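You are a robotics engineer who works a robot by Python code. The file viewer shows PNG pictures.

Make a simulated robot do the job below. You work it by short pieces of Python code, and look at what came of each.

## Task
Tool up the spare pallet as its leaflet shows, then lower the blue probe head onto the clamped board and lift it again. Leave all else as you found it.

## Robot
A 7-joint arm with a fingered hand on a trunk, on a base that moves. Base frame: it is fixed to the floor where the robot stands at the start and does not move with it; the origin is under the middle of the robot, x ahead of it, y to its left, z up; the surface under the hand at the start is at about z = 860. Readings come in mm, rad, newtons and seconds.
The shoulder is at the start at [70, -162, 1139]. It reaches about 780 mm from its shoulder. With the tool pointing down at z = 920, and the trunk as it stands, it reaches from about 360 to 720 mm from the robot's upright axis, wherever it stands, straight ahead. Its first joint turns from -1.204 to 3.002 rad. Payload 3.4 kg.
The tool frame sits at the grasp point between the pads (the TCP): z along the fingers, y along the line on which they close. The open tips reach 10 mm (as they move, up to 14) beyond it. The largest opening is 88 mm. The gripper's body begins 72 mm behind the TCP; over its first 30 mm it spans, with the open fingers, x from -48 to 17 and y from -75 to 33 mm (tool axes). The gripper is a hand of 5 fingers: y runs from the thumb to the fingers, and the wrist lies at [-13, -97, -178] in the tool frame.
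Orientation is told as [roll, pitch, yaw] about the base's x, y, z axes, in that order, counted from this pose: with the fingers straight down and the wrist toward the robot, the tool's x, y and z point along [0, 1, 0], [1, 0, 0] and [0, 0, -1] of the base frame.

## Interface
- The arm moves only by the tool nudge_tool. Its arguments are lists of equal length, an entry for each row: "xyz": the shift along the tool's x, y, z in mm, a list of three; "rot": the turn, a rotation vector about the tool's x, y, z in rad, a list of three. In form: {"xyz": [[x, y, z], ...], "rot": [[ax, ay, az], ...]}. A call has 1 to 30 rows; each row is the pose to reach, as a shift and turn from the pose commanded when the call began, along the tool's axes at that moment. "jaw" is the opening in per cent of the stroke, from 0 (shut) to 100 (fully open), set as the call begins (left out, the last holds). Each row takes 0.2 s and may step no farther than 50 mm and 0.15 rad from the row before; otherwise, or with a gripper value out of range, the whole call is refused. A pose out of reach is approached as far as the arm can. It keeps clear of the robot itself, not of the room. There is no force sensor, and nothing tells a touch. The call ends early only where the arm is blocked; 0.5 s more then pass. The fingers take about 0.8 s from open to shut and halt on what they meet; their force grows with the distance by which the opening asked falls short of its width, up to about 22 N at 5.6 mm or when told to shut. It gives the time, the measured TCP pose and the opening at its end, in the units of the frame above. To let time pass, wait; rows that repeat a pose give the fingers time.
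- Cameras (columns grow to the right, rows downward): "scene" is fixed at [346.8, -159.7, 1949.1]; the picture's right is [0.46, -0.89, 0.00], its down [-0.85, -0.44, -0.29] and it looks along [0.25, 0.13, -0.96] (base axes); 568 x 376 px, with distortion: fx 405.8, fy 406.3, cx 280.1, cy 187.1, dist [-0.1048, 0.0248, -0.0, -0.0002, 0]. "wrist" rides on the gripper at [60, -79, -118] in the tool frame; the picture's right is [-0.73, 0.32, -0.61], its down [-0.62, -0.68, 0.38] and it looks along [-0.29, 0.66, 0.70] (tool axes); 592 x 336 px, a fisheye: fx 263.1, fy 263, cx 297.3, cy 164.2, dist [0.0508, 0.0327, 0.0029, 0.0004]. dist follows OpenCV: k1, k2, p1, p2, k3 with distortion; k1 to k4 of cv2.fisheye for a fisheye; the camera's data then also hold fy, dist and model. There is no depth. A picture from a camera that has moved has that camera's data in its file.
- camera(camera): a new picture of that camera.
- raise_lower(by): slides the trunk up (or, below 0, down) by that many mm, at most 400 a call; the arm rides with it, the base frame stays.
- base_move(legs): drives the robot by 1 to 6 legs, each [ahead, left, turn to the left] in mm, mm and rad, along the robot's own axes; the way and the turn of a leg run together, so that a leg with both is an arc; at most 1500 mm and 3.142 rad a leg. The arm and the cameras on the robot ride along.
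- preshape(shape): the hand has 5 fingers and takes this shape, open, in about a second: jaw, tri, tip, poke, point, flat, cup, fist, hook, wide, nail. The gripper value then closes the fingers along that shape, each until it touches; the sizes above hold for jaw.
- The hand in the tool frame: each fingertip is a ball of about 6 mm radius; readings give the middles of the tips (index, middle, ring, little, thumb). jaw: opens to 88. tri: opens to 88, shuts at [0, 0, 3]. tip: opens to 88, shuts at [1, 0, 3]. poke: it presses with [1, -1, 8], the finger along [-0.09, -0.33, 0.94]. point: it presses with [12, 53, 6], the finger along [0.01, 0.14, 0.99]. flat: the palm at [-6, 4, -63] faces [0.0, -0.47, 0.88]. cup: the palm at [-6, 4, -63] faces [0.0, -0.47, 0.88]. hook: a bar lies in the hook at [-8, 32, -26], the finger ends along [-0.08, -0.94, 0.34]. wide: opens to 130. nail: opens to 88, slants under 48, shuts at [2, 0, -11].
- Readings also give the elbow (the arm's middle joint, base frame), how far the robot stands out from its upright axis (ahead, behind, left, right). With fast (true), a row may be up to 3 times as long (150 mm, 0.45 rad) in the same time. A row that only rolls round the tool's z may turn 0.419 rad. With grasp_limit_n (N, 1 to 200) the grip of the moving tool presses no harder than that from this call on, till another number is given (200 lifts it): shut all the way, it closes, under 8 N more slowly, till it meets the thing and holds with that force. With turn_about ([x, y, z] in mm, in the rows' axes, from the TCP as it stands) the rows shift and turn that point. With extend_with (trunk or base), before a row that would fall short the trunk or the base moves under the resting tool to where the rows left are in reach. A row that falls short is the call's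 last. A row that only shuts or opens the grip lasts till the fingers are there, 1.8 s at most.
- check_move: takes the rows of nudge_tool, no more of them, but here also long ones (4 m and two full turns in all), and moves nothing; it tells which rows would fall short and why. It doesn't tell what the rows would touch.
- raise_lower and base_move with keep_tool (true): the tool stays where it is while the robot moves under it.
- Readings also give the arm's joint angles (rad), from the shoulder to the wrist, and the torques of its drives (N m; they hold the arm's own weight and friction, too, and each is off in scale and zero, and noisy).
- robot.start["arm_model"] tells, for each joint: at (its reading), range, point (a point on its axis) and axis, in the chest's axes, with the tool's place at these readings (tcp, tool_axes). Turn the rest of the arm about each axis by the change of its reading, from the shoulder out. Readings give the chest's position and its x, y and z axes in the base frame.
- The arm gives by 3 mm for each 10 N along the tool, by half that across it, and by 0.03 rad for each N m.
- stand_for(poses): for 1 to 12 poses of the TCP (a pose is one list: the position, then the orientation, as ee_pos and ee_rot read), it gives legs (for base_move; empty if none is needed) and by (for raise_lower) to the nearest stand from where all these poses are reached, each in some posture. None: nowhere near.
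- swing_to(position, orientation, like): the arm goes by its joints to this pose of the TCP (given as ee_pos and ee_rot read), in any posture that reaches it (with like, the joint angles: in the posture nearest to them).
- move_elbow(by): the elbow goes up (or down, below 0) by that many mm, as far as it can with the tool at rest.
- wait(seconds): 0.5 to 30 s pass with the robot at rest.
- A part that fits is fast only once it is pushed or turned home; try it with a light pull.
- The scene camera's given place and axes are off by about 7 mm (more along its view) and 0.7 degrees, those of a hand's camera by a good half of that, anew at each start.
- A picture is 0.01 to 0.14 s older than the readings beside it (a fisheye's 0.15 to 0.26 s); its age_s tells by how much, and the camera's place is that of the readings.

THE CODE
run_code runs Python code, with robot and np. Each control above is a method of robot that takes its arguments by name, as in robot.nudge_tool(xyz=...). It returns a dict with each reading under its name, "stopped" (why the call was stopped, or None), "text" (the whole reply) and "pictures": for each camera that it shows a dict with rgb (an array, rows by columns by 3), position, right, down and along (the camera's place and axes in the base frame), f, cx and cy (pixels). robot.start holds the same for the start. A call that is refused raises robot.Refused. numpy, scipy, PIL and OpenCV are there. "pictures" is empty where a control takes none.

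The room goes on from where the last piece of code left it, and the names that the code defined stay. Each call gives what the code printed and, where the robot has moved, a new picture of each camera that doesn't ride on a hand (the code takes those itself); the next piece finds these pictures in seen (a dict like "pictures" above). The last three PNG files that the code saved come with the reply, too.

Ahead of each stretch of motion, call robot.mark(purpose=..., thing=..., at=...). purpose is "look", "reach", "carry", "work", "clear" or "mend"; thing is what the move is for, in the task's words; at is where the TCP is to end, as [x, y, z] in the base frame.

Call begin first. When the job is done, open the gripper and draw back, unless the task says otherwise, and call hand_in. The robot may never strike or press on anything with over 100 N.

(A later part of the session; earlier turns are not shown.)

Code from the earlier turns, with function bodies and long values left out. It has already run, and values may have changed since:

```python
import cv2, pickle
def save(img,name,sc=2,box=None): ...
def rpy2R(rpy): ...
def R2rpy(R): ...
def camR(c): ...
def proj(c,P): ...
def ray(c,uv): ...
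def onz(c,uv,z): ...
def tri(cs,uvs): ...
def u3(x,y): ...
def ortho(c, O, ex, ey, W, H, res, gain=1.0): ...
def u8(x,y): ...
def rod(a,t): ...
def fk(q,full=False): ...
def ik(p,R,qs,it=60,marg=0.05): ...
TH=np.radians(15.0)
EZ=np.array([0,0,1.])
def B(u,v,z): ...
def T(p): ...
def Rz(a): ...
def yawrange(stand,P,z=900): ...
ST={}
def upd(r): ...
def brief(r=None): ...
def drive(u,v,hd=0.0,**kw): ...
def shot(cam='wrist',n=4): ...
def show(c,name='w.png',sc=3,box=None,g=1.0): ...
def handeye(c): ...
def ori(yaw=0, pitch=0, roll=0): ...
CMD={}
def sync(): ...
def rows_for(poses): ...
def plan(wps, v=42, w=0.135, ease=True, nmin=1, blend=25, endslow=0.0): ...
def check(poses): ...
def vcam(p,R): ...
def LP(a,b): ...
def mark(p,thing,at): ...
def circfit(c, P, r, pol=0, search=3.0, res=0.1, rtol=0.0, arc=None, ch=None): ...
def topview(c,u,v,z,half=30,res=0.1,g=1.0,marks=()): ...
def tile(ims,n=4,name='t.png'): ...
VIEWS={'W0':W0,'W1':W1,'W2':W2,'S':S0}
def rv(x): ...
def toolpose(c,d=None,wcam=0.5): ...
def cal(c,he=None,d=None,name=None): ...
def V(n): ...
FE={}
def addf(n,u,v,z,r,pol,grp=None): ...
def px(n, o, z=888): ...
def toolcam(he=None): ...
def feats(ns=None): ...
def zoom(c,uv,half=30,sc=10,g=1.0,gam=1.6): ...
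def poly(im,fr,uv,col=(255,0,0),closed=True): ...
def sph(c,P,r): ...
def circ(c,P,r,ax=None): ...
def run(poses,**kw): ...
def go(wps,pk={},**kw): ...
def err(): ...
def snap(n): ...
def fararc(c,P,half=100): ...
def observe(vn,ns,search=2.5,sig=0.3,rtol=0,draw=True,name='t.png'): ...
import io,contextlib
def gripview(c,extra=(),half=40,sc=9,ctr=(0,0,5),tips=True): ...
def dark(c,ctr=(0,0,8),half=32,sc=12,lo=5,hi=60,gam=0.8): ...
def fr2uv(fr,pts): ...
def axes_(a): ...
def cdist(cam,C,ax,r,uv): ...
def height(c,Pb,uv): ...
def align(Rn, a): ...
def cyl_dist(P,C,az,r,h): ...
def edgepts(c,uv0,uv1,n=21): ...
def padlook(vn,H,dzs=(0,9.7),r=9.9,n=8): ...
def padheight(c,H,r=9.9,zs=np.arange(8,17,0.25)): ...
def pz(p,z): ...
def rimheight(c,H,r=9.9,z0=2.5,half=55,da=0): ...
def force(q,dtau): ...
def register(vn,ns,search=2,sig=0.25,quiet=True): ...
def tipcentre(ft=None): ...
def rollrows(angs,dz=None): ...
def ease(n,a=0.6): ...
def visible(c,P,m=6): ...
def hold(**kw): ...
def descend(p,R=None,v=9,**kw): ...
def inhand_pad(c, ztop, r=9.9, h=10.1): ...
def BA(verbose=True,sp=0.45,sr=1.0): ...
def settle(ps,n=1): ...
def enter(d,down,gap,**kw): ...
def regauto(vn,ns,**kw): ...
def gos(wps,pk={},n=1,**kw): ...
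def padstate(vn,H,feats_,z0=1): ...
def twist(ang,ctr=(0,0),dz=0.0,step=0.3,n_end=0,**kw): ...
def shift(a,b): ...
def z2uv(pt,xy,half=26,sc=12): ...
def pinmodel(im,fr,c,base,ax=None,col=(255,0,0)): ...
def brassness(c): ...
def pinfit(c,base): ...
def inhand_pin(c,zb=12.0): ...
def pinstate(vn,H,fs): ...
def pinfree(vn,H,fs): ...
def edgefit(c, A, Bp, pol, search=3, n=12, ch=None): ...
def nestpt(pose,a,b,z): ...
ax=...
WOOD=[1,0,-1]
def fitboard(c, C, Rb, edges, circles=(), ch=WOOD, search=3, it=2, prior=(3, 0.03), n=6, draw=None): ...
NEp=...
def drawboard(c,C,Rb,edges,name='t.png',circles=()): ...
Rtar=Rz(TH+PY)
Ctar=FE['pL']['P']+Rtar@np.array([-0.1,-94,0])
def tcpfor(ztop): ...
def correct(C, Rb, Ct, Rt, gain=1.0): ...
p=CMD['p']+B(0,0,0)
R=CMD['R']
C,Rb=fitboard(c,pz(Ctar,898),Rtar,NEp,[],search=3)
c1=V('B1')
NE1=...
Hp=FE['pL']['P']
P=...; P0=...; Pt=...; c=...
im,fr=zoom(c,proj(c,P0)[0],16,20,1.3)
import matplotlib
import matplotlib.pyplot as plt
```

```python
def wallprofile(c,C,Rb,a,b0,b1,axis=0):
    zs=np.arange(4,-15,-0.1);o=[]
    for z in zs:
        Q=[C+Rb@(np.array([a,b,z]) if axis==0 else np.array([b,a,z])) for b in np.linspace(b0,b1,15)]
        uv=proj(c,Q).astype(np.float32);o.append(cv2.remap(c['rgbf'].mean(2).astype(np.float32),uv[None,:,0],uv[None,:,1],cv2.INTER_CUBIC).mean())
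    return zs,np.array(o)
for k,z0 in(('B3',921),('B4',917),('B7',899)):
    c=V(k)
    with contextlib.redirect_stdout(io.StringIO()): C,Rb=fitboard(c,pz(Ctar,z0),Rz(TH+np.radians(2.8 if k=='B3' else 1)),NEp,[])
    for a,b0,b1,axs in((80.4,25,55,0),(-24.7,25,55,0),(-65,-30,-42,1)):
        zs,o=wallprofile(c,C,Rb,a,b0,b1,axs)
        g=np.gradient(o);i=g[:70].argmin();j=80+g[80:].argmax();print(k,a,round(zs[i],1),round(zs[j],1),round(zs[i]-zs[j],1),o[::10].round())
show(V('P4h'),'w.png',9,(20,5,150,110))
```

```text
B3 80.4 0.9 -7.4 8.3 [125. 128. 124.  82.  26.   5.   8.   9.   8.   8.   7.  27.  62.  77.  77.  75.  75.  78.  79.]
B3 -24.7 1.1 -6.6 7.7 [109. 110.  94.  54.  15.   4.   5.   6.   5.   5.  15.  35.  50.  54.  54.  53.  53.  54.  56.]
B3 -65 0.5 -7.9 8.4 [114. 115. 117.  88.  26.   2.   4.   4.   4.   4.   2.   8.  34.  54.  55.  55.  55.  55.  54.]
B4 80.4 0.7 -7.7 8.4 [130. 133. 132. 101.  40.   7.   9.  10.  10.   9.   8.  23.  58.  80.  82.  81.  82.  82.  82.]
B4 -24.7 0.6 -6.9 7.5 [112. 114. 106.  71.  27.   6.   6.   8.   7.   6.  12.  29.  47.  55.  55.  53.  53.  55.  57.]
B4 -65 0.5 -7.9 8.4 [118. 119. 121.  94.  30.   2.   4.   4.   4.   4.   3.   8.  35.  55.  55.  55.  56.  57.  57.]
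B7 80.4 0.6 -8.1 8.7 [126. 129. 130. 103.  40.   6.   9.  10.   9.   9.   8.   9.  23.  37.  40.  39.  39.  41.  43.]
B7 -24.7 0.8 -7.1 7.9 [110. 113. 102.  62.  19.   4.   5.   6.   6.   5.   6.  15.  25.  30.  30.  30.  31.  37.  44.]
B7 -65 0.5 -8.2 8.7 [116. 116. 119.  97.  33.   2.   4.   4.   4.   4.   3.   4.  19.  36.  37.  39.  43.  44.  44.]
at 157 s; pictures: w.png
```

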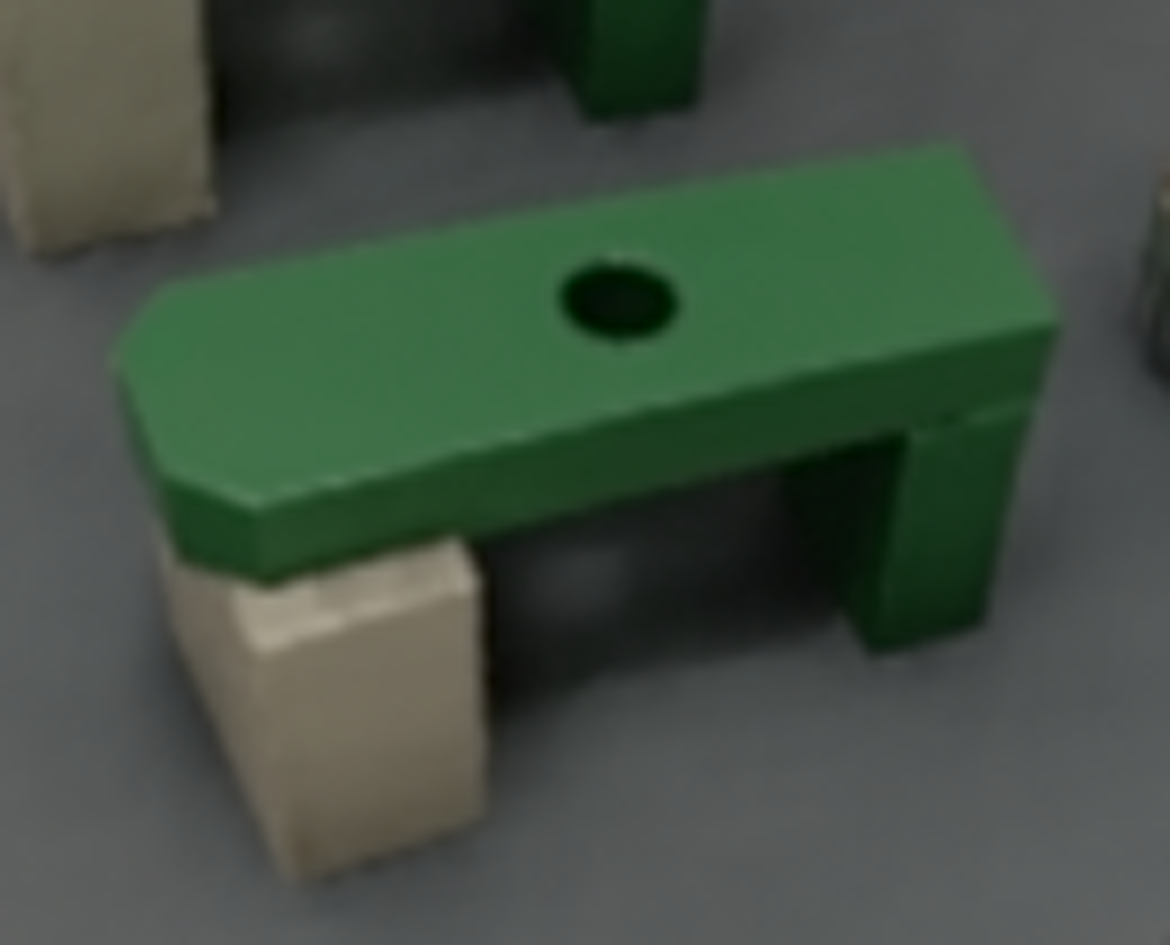

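```python
c=V('P4h');feats(['g4','g3','g2','g1','s2','s3','n4'])
def w9(x,y): return np.array([20+(x+.5)/9-.5,5+(y+.5)/9-.5])
zt=FE['g4']['P'][2]
for nm,pt in {'toe1':(113,355),'toe2':(160,470),'ch2':(258,505),'ch1':(170,288),'heelFar':(962,143),'heelNear':(1058,320)}.items(): print(nm,T(onz(c,w9(*pt),zt)[0]-FE['g4']['P']))
def below(c,Ptop,uv):
    zs=np.arange(0,45,0.1);q=proj(c,Ptop-zs[:,None]*EZ);d=np.linalg.norm(q-uv,axis=1);return round(zs[d.argmin()],1),round(d.min(),2)
print('bar',below(c,onz(c,w9(258,505),zt)[0],w9(268,586)),below(c,onz(c,w9(1058,320),zt)[0],w9(1038,400)),'heel',below(c,onz(c,w9(1058,320),zt)[0],w9(985,625)))
print('heel foot',T(onz(c,w9(985,625),865.5)[0]-FE['g4']['P']),T(onz(c,w9(872,655),865.5)[0]-FE['g4']['P']))
zp=876.87
ims=[topview(V('P2w'),745,-123,zp,16,0.08,1.2),topview(V('N2h'),745,-123,zp,16,0.08,1.2),topview(V('P3h'),464,-238,zp,16,0.08,1.2),topview(V('H10'),463,-127,zp,16,0.08,1.2),topview(V('N2h'),747,-234,zp,16,0.08,1.2),topview(V('P2w'),747,-234,zp,16,0.08,1.2)]
tile(ims,3)
for k in('P2w','N2h','P3h','H10'): print(k,T(V(k)['position']))
```

```text
g4 [628.07  55.16 899.54] r 3.0 sd [0.33 0.33 0.47]
g3 [627.29 115.04 899.52] r 3.0 sd [0.42 0.34 0.48]
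g2 [626.19 174.95 899.52] r 3.0 sd [0.45 0.38 0.48]
g1 [625.05 234.83 899.51] r 3.0 sd [0.48 0.44 0.48]
s2 [731.35  23.91 867.22] r 3 sd [0.52 0.43 0.49]
s3 [460.47  19.1  867.21] r 3.1 sd [0.29 0.31 0.47]
n4 [692.19  69.84 881.58] r 12.7 sd [0.43 0.38 0.52]
toe1 [-28.85   4.11   0.  ]
toe2 [-28.71  -5.08   0.  ]
ch2 [-24.48  -9.27   0.  ]
ch1 [-24.54   8.32   0.  ]
heelFar [27.05  9.36  0.  ]
heelNear [26.73 -8.22  0.  ]
bar (np.float64(6.9), np.float64(0.05)) (np.float64(7.7), np.float64(0.14)) heel (np.float64(32.1), np.float64(0.29))
heel foot [ 27.85  -6.93 -34.04] [ 18.45  -6.88 -34.04]
P2w [ 605.67 -198.96 1021.96]
N2h [ 601.62 -182.26 1020.99]
P3h [ 444.57 -320.34 1020.92]
H10 [ 433.64 -129.43 1016.53]
at 157 s; pictures: t.png
```

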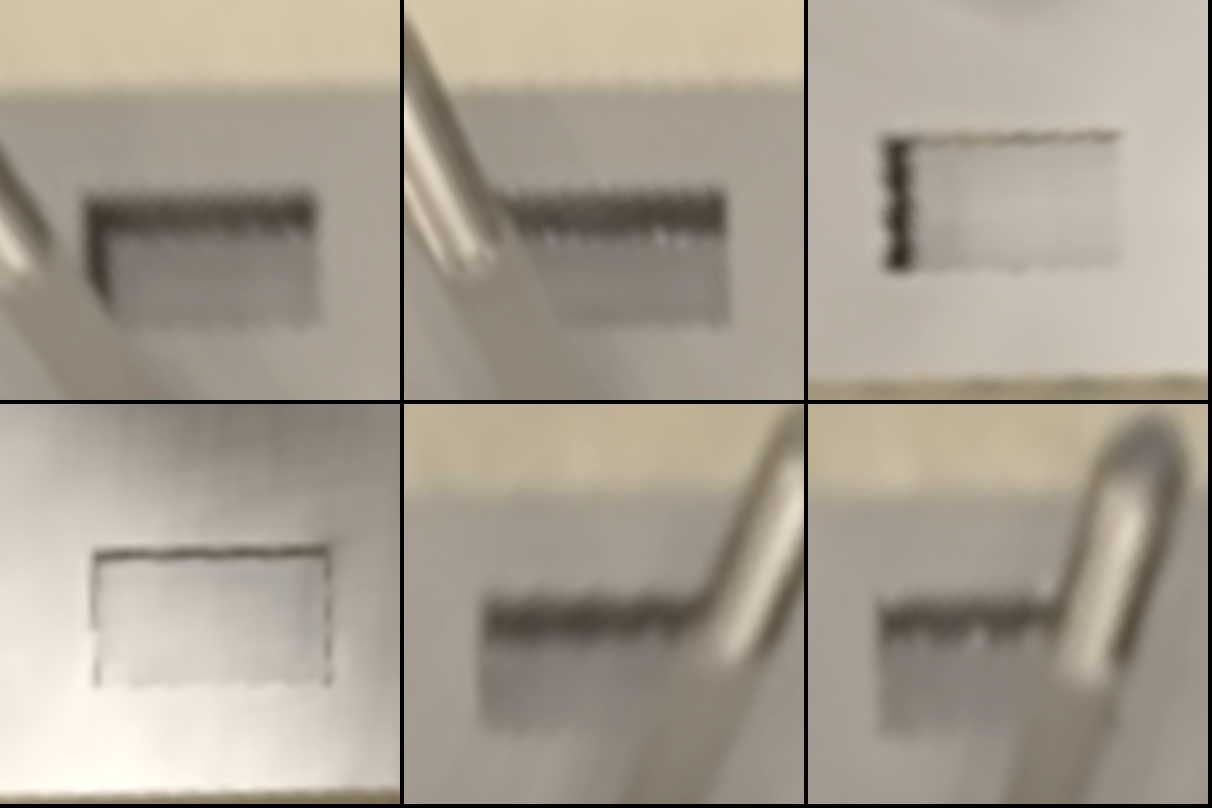

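```python
p=CMD['p'].copy();R=CMD['R']
run(settle([(pz(p,888),R),(pz(p,893),R),(pz(p,896),R),(pz(p,898),R)],2),grasp_limit_n=10)
brief();VIEWS['B8']=shot(n=6);c=V('B8')
C,Rb=fitboard(c,pz(Ctar,900),Rtar,NEp,[],search=3)
print('offset',T(C-Ctar),'tp',T(c['tp']),'tp-cmd',T(c['tp']-CMD['p']),ST['joint torques'],ST['fingertips'])
ims=[]
for k in('B6','B7','B8'):
    cc=V(k);ims.append(zoom(cc,proj(cc,Hp+[0,0,22])[0],16,12,1.3)[0])
tile(ims,3)
```

```text
t 158.1 T [ 603.79 -178.04  898.  ] rpyT [ 0.06 -0.4   0.99] w 40.2 stop None q [ 1.19  1.23 -1.67  1.92  0.66 -0.78  1.09] chest [ 122.05  106.23 1233.6 ]
board [ 602.32 -179.16  901.73] rpy [-0.43  1.5   0.94] rms 0.48 med 0.29 47
offset [ 0.51  1.06 24.87] tp [ 604.13 -178.72  898.97] tp-cmd [-0.27 -0.46  0.97] [9.57, 2.52, 5.02, 0.63, -0.49, 0.33, 0.03] [[5.2, 26.3, 4.9], [-8.4, 26.8, 2.7], [-23.7, 27.1, 0.2], [-36.5, 21.7, -10.2], [0.3, -28.7, 3.1]]
at 158 s; pictures: scene, t.png
```

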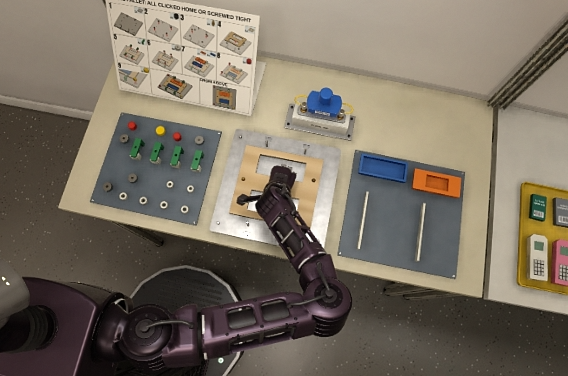

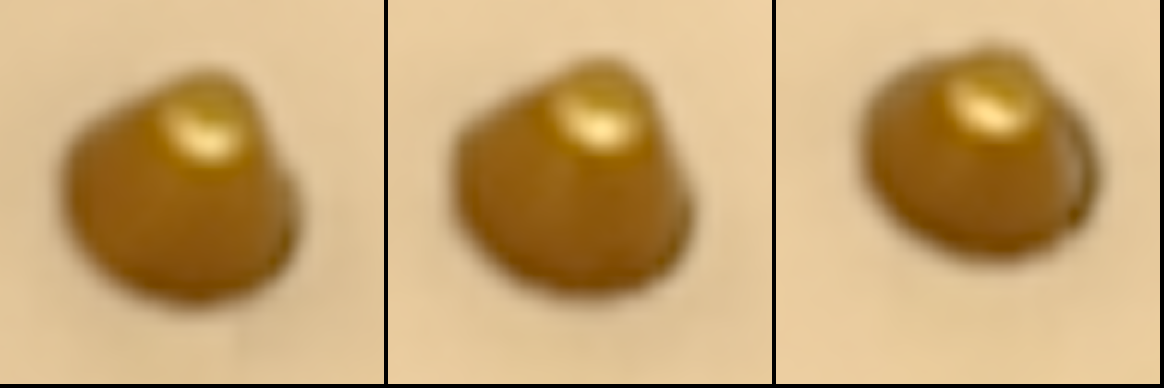

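```python
import inspect
print(brief())
print(CMD)
```

```text
t 158.1 T [ 603.79 -178.04  898.  ] rpyT [ 0.06 -0.4   0.99] w 40.2 stop None q [ 1.19  1.23 -1.67  1.92  0.66 -0.78  1.09] chest [ 122.05  106.23 1233.6 ]
None
{'p': array([629.94, -15.75, 898.  ]), 'R': array([[-0.27,  0.96,  0.01],
       [ 0.96,  0.27,  0.  ],
       [-0.  ,  0.01, -1.  ]])}
at 158 s; pictures: none, as the robot has not moved
```

```python
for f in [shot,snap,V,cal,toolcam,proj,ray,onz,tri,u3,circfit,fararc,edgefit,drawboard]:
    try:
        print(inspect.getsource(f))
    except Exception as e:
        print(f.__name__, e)
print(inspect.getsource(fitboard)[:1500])
feats()
```

```text
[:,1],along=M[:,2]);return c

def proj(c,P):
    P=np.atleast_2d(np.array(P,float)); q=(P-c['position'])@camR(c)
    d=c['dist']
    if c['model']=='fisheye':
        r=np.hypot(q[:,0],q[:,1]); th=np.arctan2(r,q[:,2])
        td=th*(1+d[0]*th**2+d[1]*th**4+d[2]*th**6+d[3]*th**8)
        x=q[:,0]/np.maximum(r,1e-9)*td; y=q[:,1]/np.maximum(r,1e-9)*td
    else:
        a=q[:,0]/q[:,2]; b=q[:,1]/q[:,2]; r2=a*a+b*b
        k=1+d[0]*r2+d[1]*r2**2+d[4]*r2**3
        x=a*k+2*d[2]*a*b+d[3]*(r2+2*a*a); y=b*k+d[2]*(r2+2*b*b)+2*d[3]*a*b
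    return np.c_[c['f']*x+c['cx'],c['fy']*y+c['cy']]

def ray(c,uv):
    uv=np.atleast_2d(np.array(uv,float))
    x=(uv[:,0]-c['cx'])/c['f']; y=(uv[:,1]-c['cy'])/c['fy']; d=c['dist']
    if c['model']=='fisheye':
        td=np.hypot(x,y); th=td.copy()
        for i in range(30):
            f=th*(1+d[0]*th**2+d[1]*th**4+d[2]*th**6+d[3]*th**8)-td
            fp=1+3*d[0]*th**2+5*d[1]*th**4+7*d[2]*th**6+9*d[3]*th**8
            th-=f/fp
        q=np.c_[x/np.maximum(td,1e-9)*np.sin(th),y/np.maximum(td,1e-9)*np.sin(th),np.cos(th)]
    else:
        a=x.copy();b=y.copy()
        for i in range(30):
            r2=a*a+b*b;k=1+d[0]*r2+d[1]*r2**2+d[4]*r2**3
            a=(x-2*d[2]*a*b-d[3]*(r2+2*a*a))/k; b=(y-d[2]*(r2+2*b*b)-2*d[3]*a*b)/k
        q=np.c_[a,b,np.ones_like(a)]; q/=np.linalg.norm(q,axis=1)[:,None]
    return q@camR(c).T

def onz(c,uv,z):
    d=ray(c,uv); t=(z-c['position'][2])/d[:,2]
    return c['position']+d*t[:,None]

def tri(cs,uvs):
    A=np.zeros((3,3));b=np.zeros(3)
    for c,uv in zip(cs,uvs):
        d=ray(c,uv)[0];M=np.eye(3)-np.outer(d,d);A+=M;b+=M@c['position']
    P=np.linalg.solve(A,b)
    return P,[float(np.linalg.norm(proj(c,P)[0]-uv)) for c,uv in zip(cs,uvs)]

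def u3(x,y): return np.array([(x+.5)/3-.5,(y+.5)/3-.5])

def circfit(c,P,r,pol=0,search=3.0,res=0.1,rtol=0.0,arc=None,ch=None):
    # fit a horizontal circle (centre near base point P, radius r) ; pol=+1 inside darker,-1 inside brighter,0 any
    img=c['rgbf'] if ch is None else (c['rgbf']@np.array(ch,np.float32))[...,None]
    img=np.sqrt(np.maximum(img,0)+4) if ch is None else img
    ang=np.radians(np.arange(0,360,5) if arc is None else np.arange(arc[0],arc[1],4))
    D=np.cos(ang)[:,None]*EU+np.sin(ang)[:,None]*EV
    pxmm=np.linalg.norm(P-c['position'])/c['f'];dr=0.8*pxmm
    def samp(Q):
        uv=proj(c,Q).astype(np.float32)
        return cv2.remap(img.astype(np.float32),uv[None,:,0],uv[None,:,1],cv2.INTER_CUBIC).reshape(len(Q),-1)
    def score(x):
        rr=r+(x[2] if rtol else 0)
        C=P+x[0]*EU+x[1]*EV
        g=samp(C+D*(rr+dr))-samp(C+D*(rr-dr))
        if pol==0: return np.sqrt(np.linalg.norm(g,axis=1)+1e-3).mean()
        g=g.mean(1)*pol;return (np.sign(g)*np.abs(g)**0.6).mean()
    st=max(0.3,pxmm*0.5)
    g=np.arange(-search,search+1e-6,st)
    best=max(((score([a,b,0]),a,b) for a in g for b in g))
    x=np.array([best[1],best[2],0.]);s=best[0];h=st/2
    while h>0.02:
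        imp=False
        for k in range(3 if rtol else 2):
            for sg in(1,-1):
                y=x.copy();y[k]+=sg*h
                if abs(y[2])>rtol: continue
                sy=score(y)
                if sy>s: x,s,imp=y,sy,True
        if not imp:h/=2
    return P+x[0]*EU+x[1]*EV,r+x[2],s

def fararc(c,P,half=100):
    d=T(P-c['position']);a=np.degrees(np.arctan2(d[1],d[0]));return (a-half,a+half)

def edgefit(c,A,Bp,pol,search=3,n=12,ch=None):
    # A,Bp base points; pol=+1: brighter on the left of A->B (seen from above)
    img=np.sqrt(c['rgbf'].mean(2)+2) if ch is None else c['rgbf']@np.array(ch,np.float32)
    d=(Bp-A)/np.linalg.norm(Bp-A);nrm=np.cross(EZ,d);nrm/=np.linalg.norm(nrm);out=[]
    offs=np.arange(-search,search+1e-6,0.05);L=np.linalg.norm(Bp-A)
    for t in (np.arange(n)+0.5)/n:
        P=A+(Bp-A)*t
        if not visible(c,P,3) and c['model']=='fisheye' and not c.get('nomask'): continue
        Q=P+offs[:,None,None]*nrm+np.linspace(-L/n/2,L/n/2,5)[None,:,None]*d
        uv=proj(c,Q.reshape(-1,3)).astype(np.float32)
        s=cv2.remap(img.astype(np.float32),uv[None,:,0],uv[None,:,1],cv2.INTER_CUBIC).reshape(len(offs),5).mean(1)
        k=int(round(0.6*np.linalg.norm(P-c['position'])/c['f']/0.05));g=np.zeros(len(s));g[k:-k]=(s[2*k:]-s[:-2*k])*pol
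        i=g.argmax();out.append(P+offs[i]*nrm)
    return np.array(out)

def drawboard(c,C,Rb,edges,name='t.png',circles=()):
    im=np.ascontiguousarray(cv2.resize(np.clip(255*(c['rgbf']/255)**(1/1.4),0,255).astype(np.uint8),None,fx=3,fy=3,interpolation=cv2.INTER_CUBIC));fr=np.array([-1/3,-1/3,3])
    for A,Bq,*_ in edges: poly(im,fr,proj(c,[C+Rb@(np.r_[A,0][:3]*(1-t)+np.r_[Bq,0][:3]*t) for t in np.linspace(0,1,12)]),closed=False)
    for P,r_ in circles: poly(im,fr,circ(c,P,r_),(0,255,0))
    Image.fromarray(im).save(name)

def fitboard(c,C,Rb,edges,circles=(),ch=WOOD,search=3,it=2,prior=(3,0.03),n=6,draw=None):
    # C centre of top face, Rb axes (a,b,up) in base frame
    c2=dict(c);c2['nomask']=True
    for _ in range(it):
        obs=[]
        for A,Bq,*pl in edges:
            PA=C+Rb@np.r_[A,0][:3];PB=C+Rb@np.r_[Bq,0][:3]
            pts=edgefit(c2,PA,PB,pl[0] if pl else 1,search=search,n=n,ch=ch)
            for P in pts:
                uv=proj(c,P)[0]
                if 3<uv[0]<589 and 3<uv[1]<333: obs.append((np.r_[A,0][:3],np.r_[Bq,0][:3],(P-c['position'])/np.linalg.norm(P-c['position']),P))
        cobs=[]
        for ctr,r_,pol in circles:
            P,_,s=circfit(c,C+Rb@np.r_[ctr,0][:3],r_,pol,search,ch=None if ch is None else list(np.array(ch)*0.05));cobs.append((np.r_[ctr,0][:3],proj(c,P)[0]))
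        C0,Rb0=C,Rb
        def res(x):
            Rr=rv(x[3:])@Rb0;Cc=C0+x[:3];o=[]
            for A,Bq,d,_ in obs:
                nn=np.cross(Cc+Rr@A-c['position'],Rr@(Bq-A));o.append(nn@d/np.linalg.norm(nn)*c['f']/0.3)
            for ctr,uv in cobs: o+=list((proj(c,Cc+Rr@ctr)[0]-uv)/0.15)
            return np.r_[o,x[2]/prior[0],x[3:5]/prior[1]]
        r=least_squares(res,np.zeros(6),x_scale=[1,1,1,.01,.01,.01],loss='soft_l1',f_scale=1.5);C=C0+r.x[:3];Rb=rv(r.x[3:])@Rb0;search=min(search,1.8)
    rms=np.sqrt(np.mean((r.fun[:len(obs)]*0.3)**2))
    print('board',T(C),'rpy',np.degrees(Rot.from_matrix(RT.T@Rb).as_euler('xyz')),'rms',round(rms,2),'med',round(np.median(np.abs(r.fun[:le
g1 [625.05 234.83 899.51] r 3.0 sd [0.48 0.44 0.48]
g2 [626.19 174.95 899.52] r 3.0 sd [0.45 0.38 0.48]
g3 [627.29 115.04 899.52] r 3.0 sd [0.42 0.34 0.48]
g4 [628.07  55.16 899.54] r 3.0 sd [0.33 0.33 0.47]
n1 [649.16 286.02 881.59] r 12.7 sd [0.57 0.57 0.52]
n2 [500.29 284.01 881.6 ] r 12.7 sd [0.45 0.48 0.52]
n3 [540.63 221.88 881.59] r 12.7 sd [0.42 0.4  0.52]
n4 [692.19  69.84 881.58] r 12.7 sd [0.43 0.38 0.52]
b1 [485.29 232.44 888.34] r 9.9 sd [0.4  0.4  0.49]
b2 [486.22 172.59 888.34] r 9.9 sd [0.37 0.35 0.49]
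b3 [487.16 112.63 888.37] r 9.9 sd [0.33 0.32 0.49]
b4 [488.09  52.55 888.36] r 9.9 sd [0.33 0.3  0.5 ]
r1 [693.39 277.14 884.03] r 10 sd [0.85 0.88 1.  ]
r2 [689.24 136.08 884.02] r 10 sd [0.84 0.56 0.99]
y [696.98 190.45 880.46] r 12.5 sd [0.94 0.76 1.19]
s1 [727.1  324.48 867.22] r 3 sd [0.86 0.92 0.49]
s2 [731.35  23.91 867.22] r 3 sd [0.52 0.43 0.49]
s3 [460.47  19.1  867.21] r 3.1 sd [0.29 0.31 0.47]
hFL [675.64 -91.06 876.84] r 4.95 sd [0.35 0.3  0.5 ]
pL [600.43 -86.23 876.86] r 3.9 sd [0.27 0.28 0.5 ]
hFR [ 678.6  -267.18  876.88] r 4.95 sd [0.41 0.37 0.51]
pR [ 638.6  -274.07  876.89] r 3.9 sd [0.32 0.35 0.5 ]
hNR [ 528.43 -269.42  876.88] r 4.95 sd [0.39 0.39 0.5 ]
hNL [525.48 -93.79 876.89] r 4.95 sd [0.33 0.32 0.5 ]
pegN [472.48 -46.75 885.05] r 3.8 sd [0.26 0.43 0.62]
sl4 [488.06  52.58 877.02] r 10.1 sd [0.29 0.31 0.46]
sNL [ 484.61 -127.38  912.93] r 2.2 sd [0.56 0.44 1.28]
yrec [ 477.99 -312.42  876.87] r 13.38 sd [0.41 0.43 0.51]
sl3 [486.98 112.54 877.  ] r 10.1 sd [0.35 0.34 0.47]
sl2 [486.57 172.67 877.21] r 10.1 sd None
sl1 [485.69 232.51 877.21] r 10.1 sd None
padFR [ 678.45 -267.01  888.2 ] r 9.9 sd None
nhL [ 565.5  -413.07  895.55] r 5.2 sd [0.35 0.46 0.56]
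at 158 s; pictures: none, as the robot has not moved
```

```python
c=V('B8');show(c,'w.png',2)
s=shot('scene',3)
save(s['rgb'],'s.png',3)
```

```text
at 158 s; pictures: w.png, s.png
```

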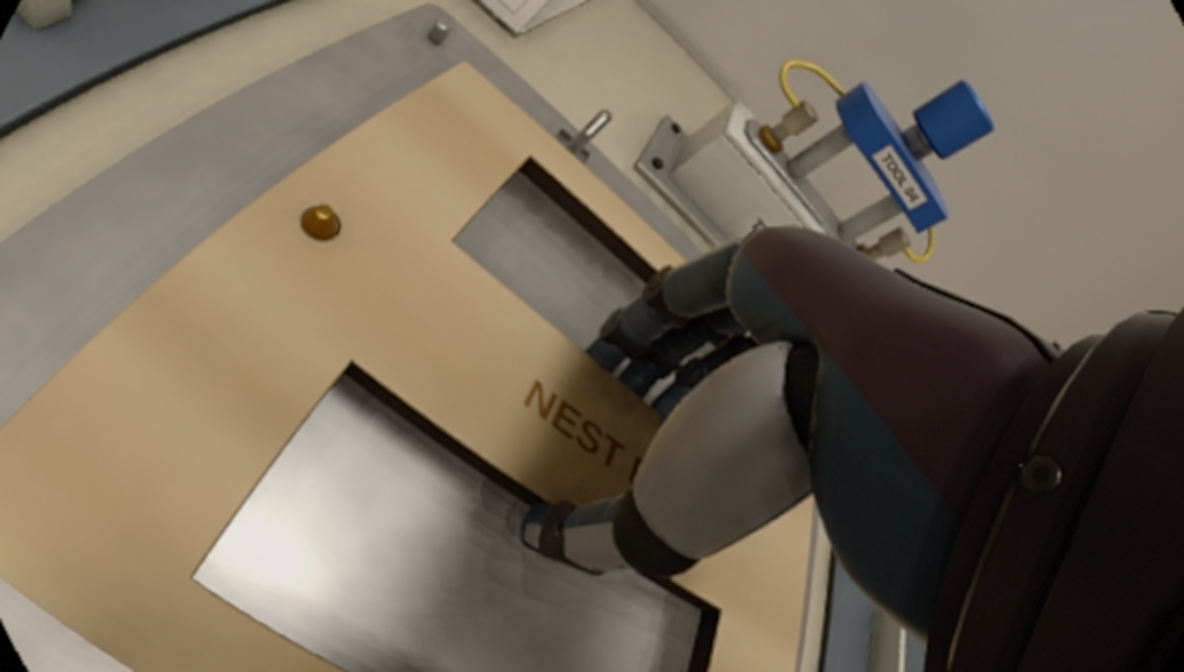

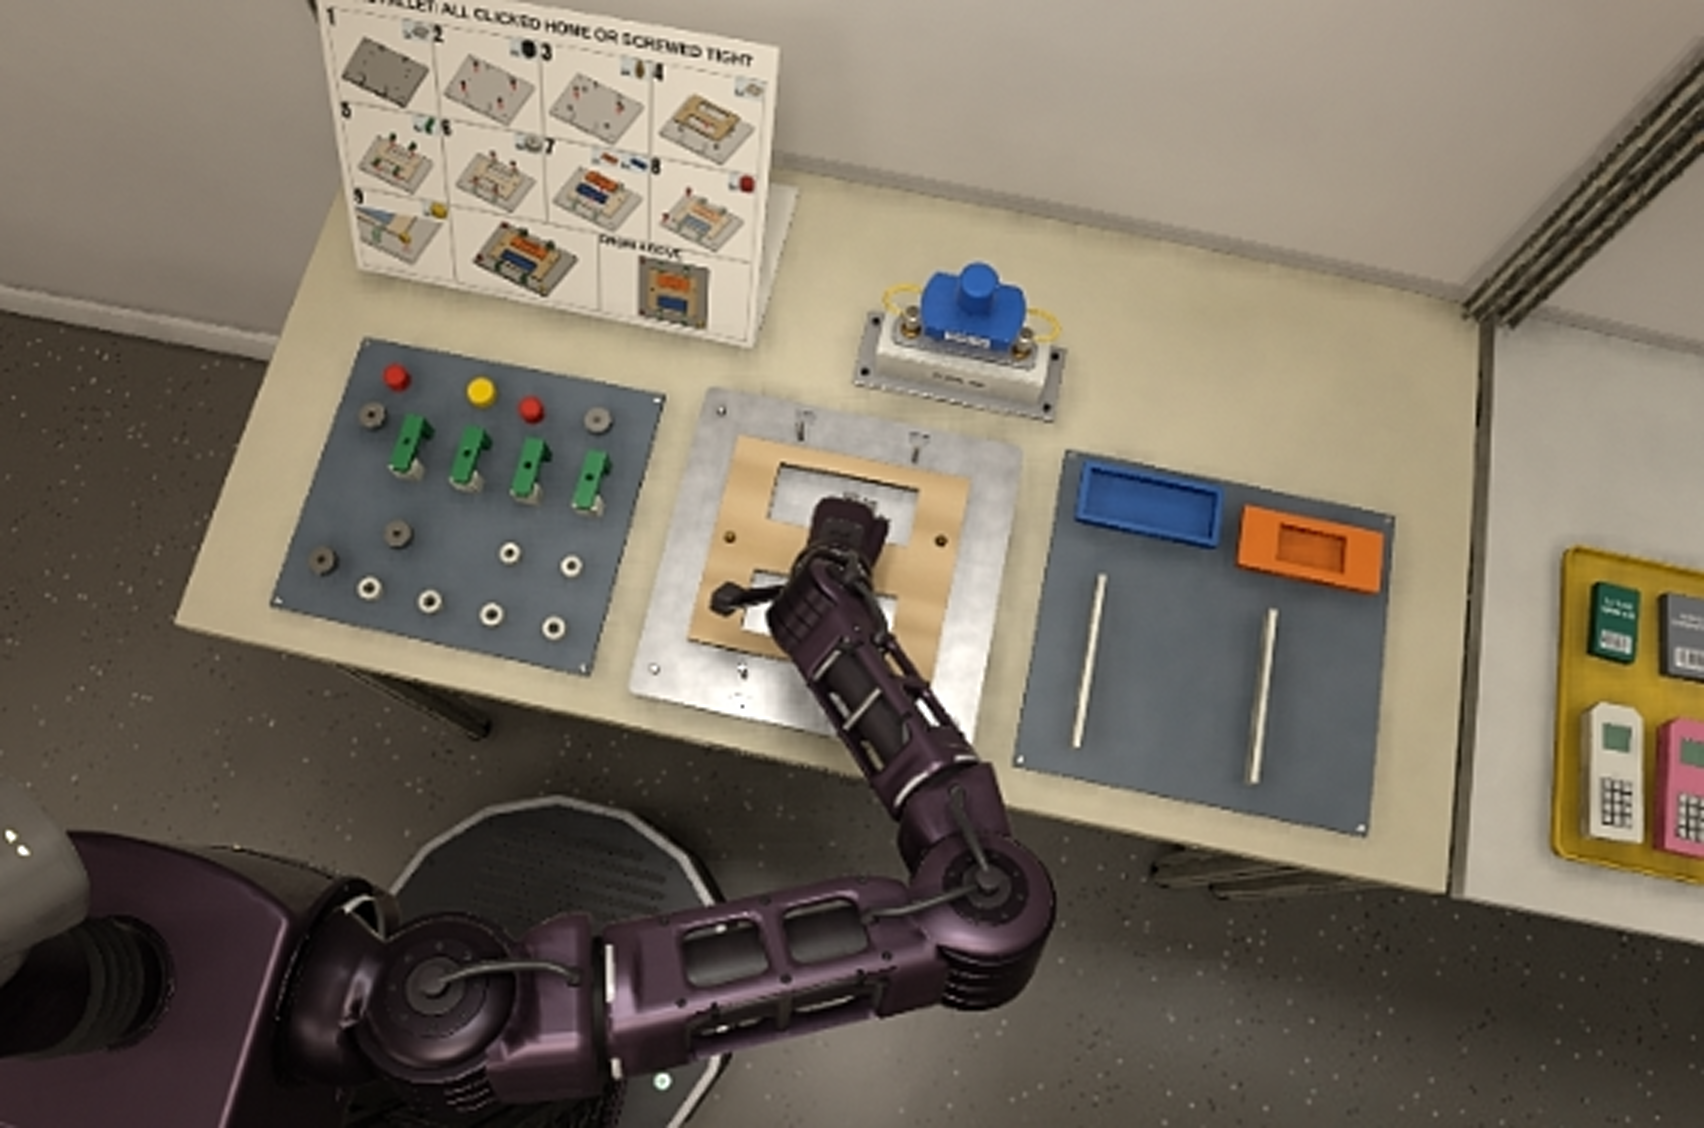

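```python
p0=CMD['p'].copy();R0_=CMD['R'].copy()
mark('work','nest board',pz(p0,891.5))
run(settle(plan([(pz(p0,891.5),R0_)],v=3.5)))
brief();c=snap('B9');C9,R9=fitboard(V('B9'),pz(Ctar,898.5),Rtar,NEp)
mark('clear','nest board',pz(p0,922))
run([(pz(p0,894),R0_),(pz(p0,896),R0_)],jaw=76)
run(plan([(pz(p0,924),R0_)],v=16,ease=False))
pP=B(600.8,-107,915)
mark('reach','nest board, over the left pin',pP)
gos([(B(601.5,-125,926),ori(1)),(pP,ori(1))],dict(v=26),n=2,jaw=0,grasp_limit_n=20)
brief();snap('B10');c=V('B10');show(c,'w.png',2)
C10,R10=fitboard(c,pz(Ctar,898.5),Rtar,NEp)
drawboard(c,C10,R10,NEp)
```

```text
t 159.2 T [ 604.59 -178.56  894.4 ] rpyT [-0.06 -0.57  0.93] w 40.5 stop None q [ 1.18  1.23 -1.67  1.91  0.64 -0.76  1.11] chest [ 122.04  106.96 1233.4 ]
board [ 602.15 -179.55  898.56] rpy [0.58 0.68 1.03] rms 0.47 med 0.25 47
t 162.9 T [ 600.88 -107.38  915.1 ] rpyT [-0.17  0.17  0.93] w 20.9 stop None q [ 1.25  1.1  -1.68  2.06  0.61 -1.01  1.26] chest [ 123.23  106.74 1230.1 ]
board [ 601.72 -177.44  899.41] rpy [1.41 1.31 1.32] rms 0.8 med 0.15 35
at 163 s; pictures: scene, w.png, t.png
```

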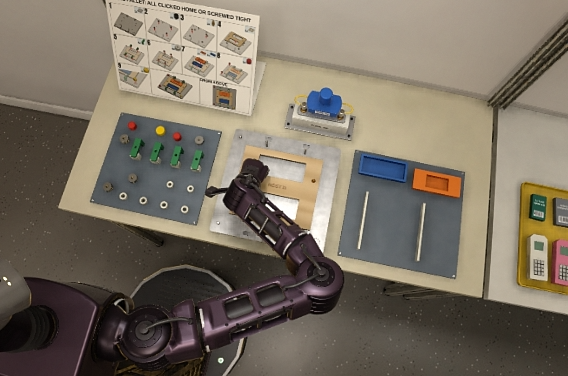

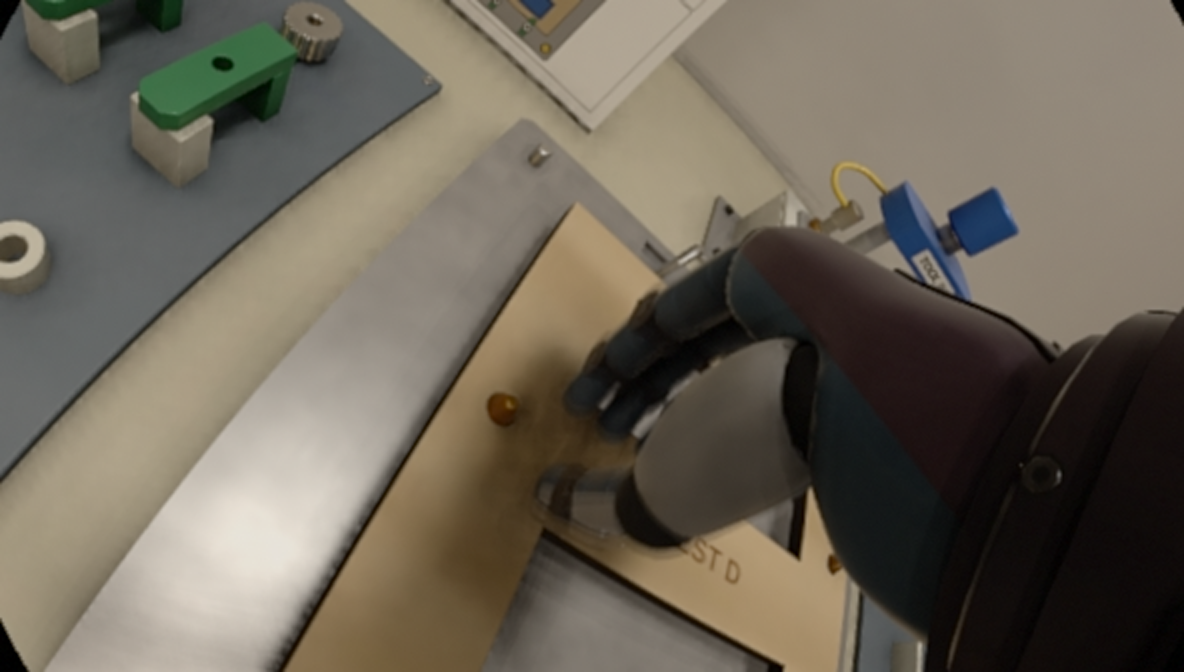

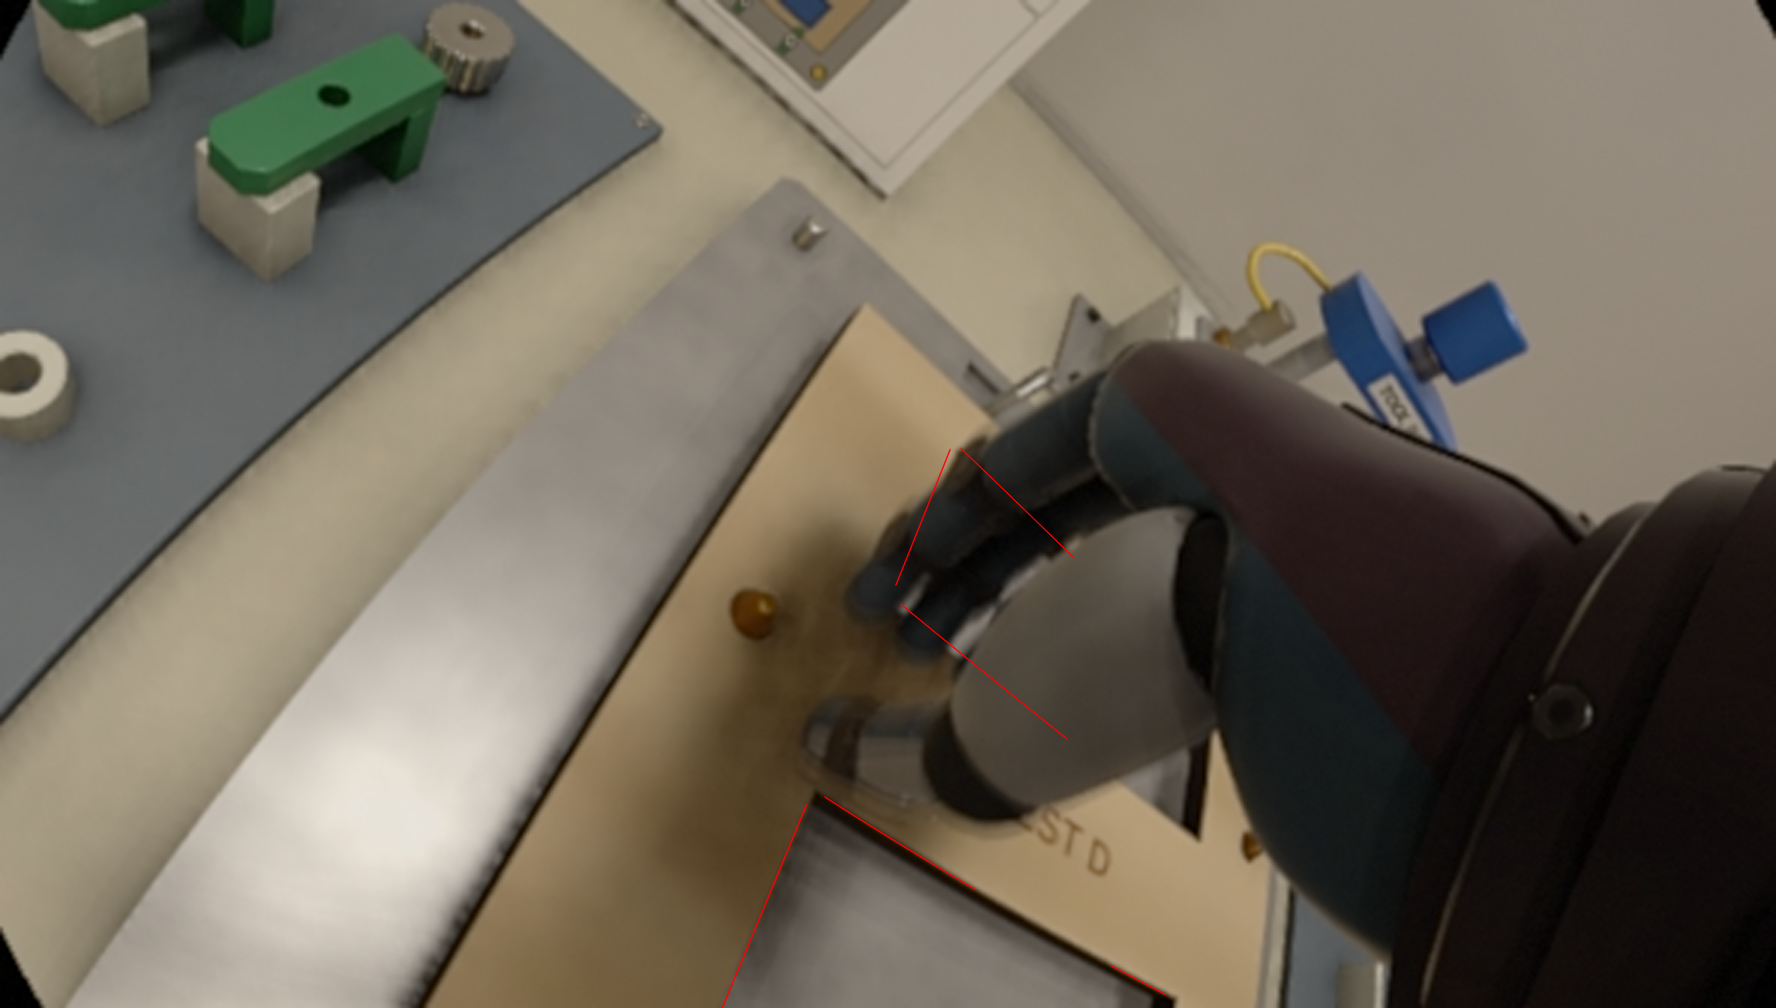

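```python
snap('B10');brief();t0=np.array(ST['torques'] if 'torques' in ST else ST[[k for k in ST if 'torq' in k][0]])
tk=[k for k in ST if 'torq' in k][0];print(tk)
pP=CMD['p'].copy();R=CMD['R']
mark('work','nest board, press home at the left pin',pz(pP,907))
run([(pz(pP,z),R) for z in (911,907,903,899,895,892,892)])
brief();print('F',T(force(ST['joint angles'],np.array(ST[tk])-t0)));snap('B11')
ims=[]
for n in('B10','B11'):
    c=V(n);ims.append(topview(c,600.4,-86.2,898.5,14,0.06,1.2,[(600.4,-86.2,4.5)]))
    im,fr=zoom(c,proj(c,B(600.4,-86.2,901))[0],16,15,1.2)
    for z,r in((898.5,4.5),(905.6,1.5)): poly(im,fr,circ(c,B(600.4,-86.2,z),r))
    ims.append(im)
tile(ims,2)
```

```text
t 162.9 T [ 600.88 -107.38  915.1 ] rpyT [-0.17  0.17  0.93] w 20.9 stop None q [ 1.25  1.1  -1.68  2.06  0.61 -1.01  1.26] chest [ 123.23  106.74 1230.1 ]
joint torques
t 165.2 T [ 600.88 -105.83  905.6 ] rpyT [-0.06 -0.74  1.04] w 0.0 stop None q [ 1.21  1.09 -1.68  2.03  0.56 -0.98  1.28] chest [ 118.08  109.16 1230.1 ]
F [-1.82  0.01 25.89]
at 165 s; pictures: scene, t.png
```

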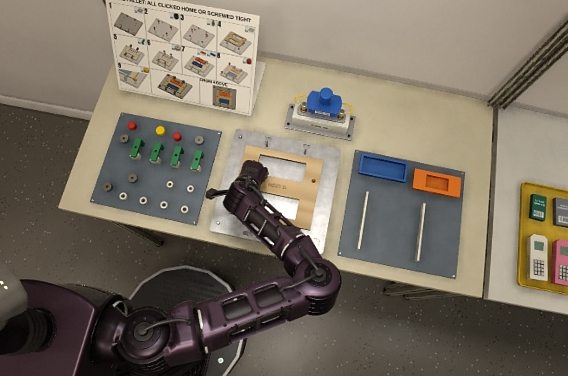

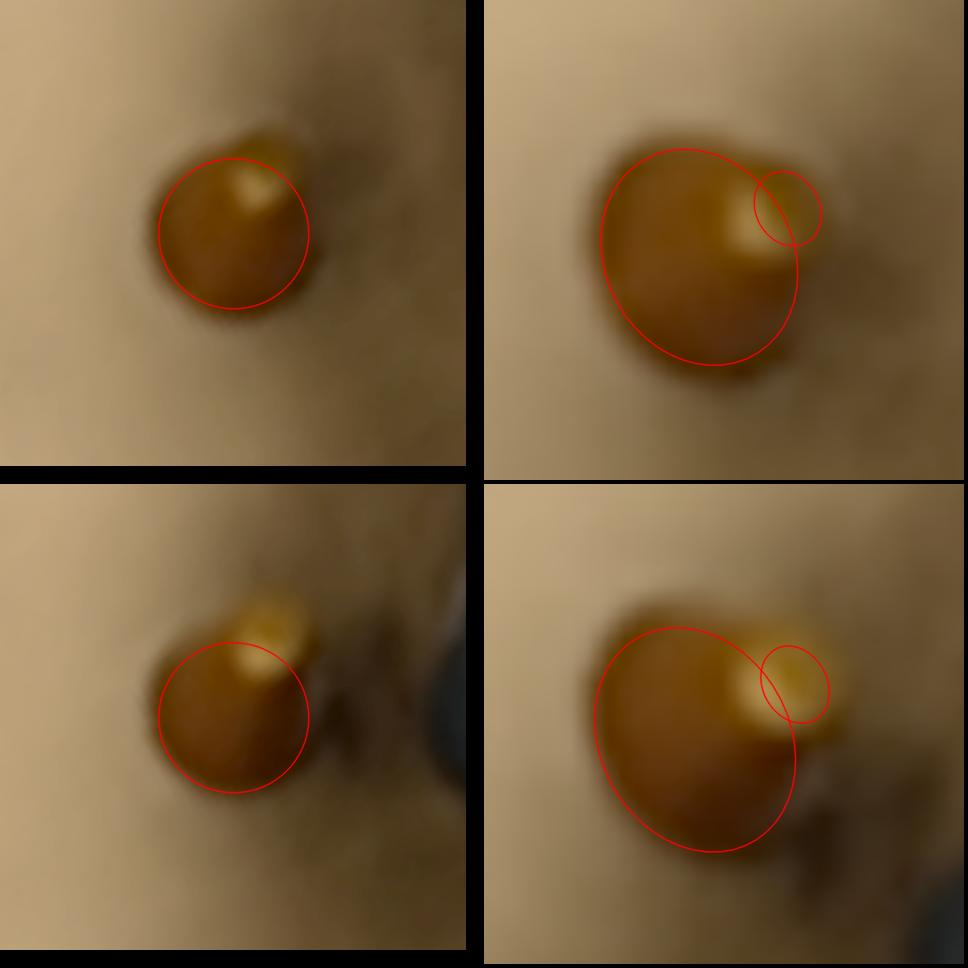

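```python
def dry(wps):
    xyz,rot=rows_for(wps);return robot.check_move(xyz=xyz,rot=rot)['text']
import re
def yawrange(p,z0=960):
    out=[]
    for sg in(-1,1):
        ys=[sg*a for a in range(60,221,8)]
        w=[(pz(CMD['p'],z0),CMD['R']),(pz(p,z0),ori(0)),(p,ori(sg*30))]+[(p,ori(y)) for y in ys]
        t=dry(w);m=re.search(r'[Rr]ows? (\d+)',t)
        out.append((ys[int(m.group(1))-5] if m and int(m.group(1))>4 else None, t[:110]))
    return out
PTS=dict(g1=(625,235,900),g4=(628,55,900),NL=(485.5,-126.7,906),NLh=(485.5,-126.7,945),NR=(487,-238,906),NRh=(487,-238,945),FL=(722,-123.5,906),FR=(724,-235,906))
for k,p in PTS.items(): print(k,yawrange(B(*p)))
```

```text
g1 [(None, 'would fall short: row 4, 5, 6, 7, 8, 9, 10, 11, 12, 13, 14, 15, 16, 17, 18, 19, 20, 21, 22, 23, 24 (row 4: joi'), (132, 'would fall short: row 14, 15, 16, 17, 18, 19, 20, 21, 22, 23, 24 (row 14: joint 5, 6 at its end (1 is at the s')]
g4 [(-108, 'would fall short: row 11, 12, 13, 14, 15, 16, 17, 18, 19, 20, 21, 22 (row 11: joint 3, 6 at its end (1 is at t'), (148, 'would fall short: row 16, 17, 18, 19, 20, 21, 22, 23, 24 (row 16: joint 5, 6 at its end (1 is at the shoulder)')]
NL [(None, 'would fall short: row 4, 5, 6, 7, 8, 9, 10, 11, 12, 13, 14, 15, 16, 17, 18, 19 (row 4: joint 3, 6 at its end ('), (180, 'would fall short: row 20, 21, 22, 23, 24 (row 20: joint 3, 6 at its end (1 is at the shoulder); short by 2.0 m')]
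NLh [(None, 'would fall short: row 3, 4, 5, 6, 7, 8, 9, 10, 11, 12, 13, 14, 15, 16, 17, 18, 19 (row 3: joint 4 at its end ('), (180, 'would fall short: row 20, 21, 22, 23, 24 (row 20: joint 4 at its end (1 is at the shoulder); short by 2.0 mm a')]
NR [(-60, 'would fall short: row 5, 6, 7, 8, 9, 10, 11, 12, 13, 14, 15, 16, 17, 18, 19 (row 5: joint 3, 6 at its end (1 i'), (180, 'would fall short: row 20, 21, 22, 23, 24 (row 20: joint 3, 6 at its end (1 is at the shoulder); short by 2.0 m')]
NRh [(None, 'would fall short: row 4, 5, 6, 7, 8, 9, 10, 11, 12, 13, 14, 15, 16, 17, 18, 19, 20, 21, 22, 23 (row 4: joint 3'), (180, 'would fall short: row 20, 21, 22, 23, 24 (row 20: joint 6 at its end (1 is at the shoulder); short by 0.0 mm a')]
FL [(-100, 'would fall short: row 10, 11, 12, 13, 14, 15, 16, 17, 18, 19, 20, 21, 22, 23, 24 (row 10: joint 3, 6 at its en'), (84, 'would fall short: row 8, 9, 10, 11, 12, 13, 14, 15, 16, 17, 18, 19, 20, 21, 22, 23, 24 (row 8: joint 6 at its ')]
FR [(-108, 'would fall short: row 11, 12, 13, 14, 15, 16, 17, 18, 19, 20, 21, 22, 23, 24 (row 11: joint 3, 6 at its end (1'), (None, 'would fall short: row 4, 5, 6, 7, 8, 9, 10, 11, 12, 13, 14, 15, 16, 17, 18, 19, 20, 21, 22, 23, 24 (row 4: the')]
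at 165 s; pictures: scene
```

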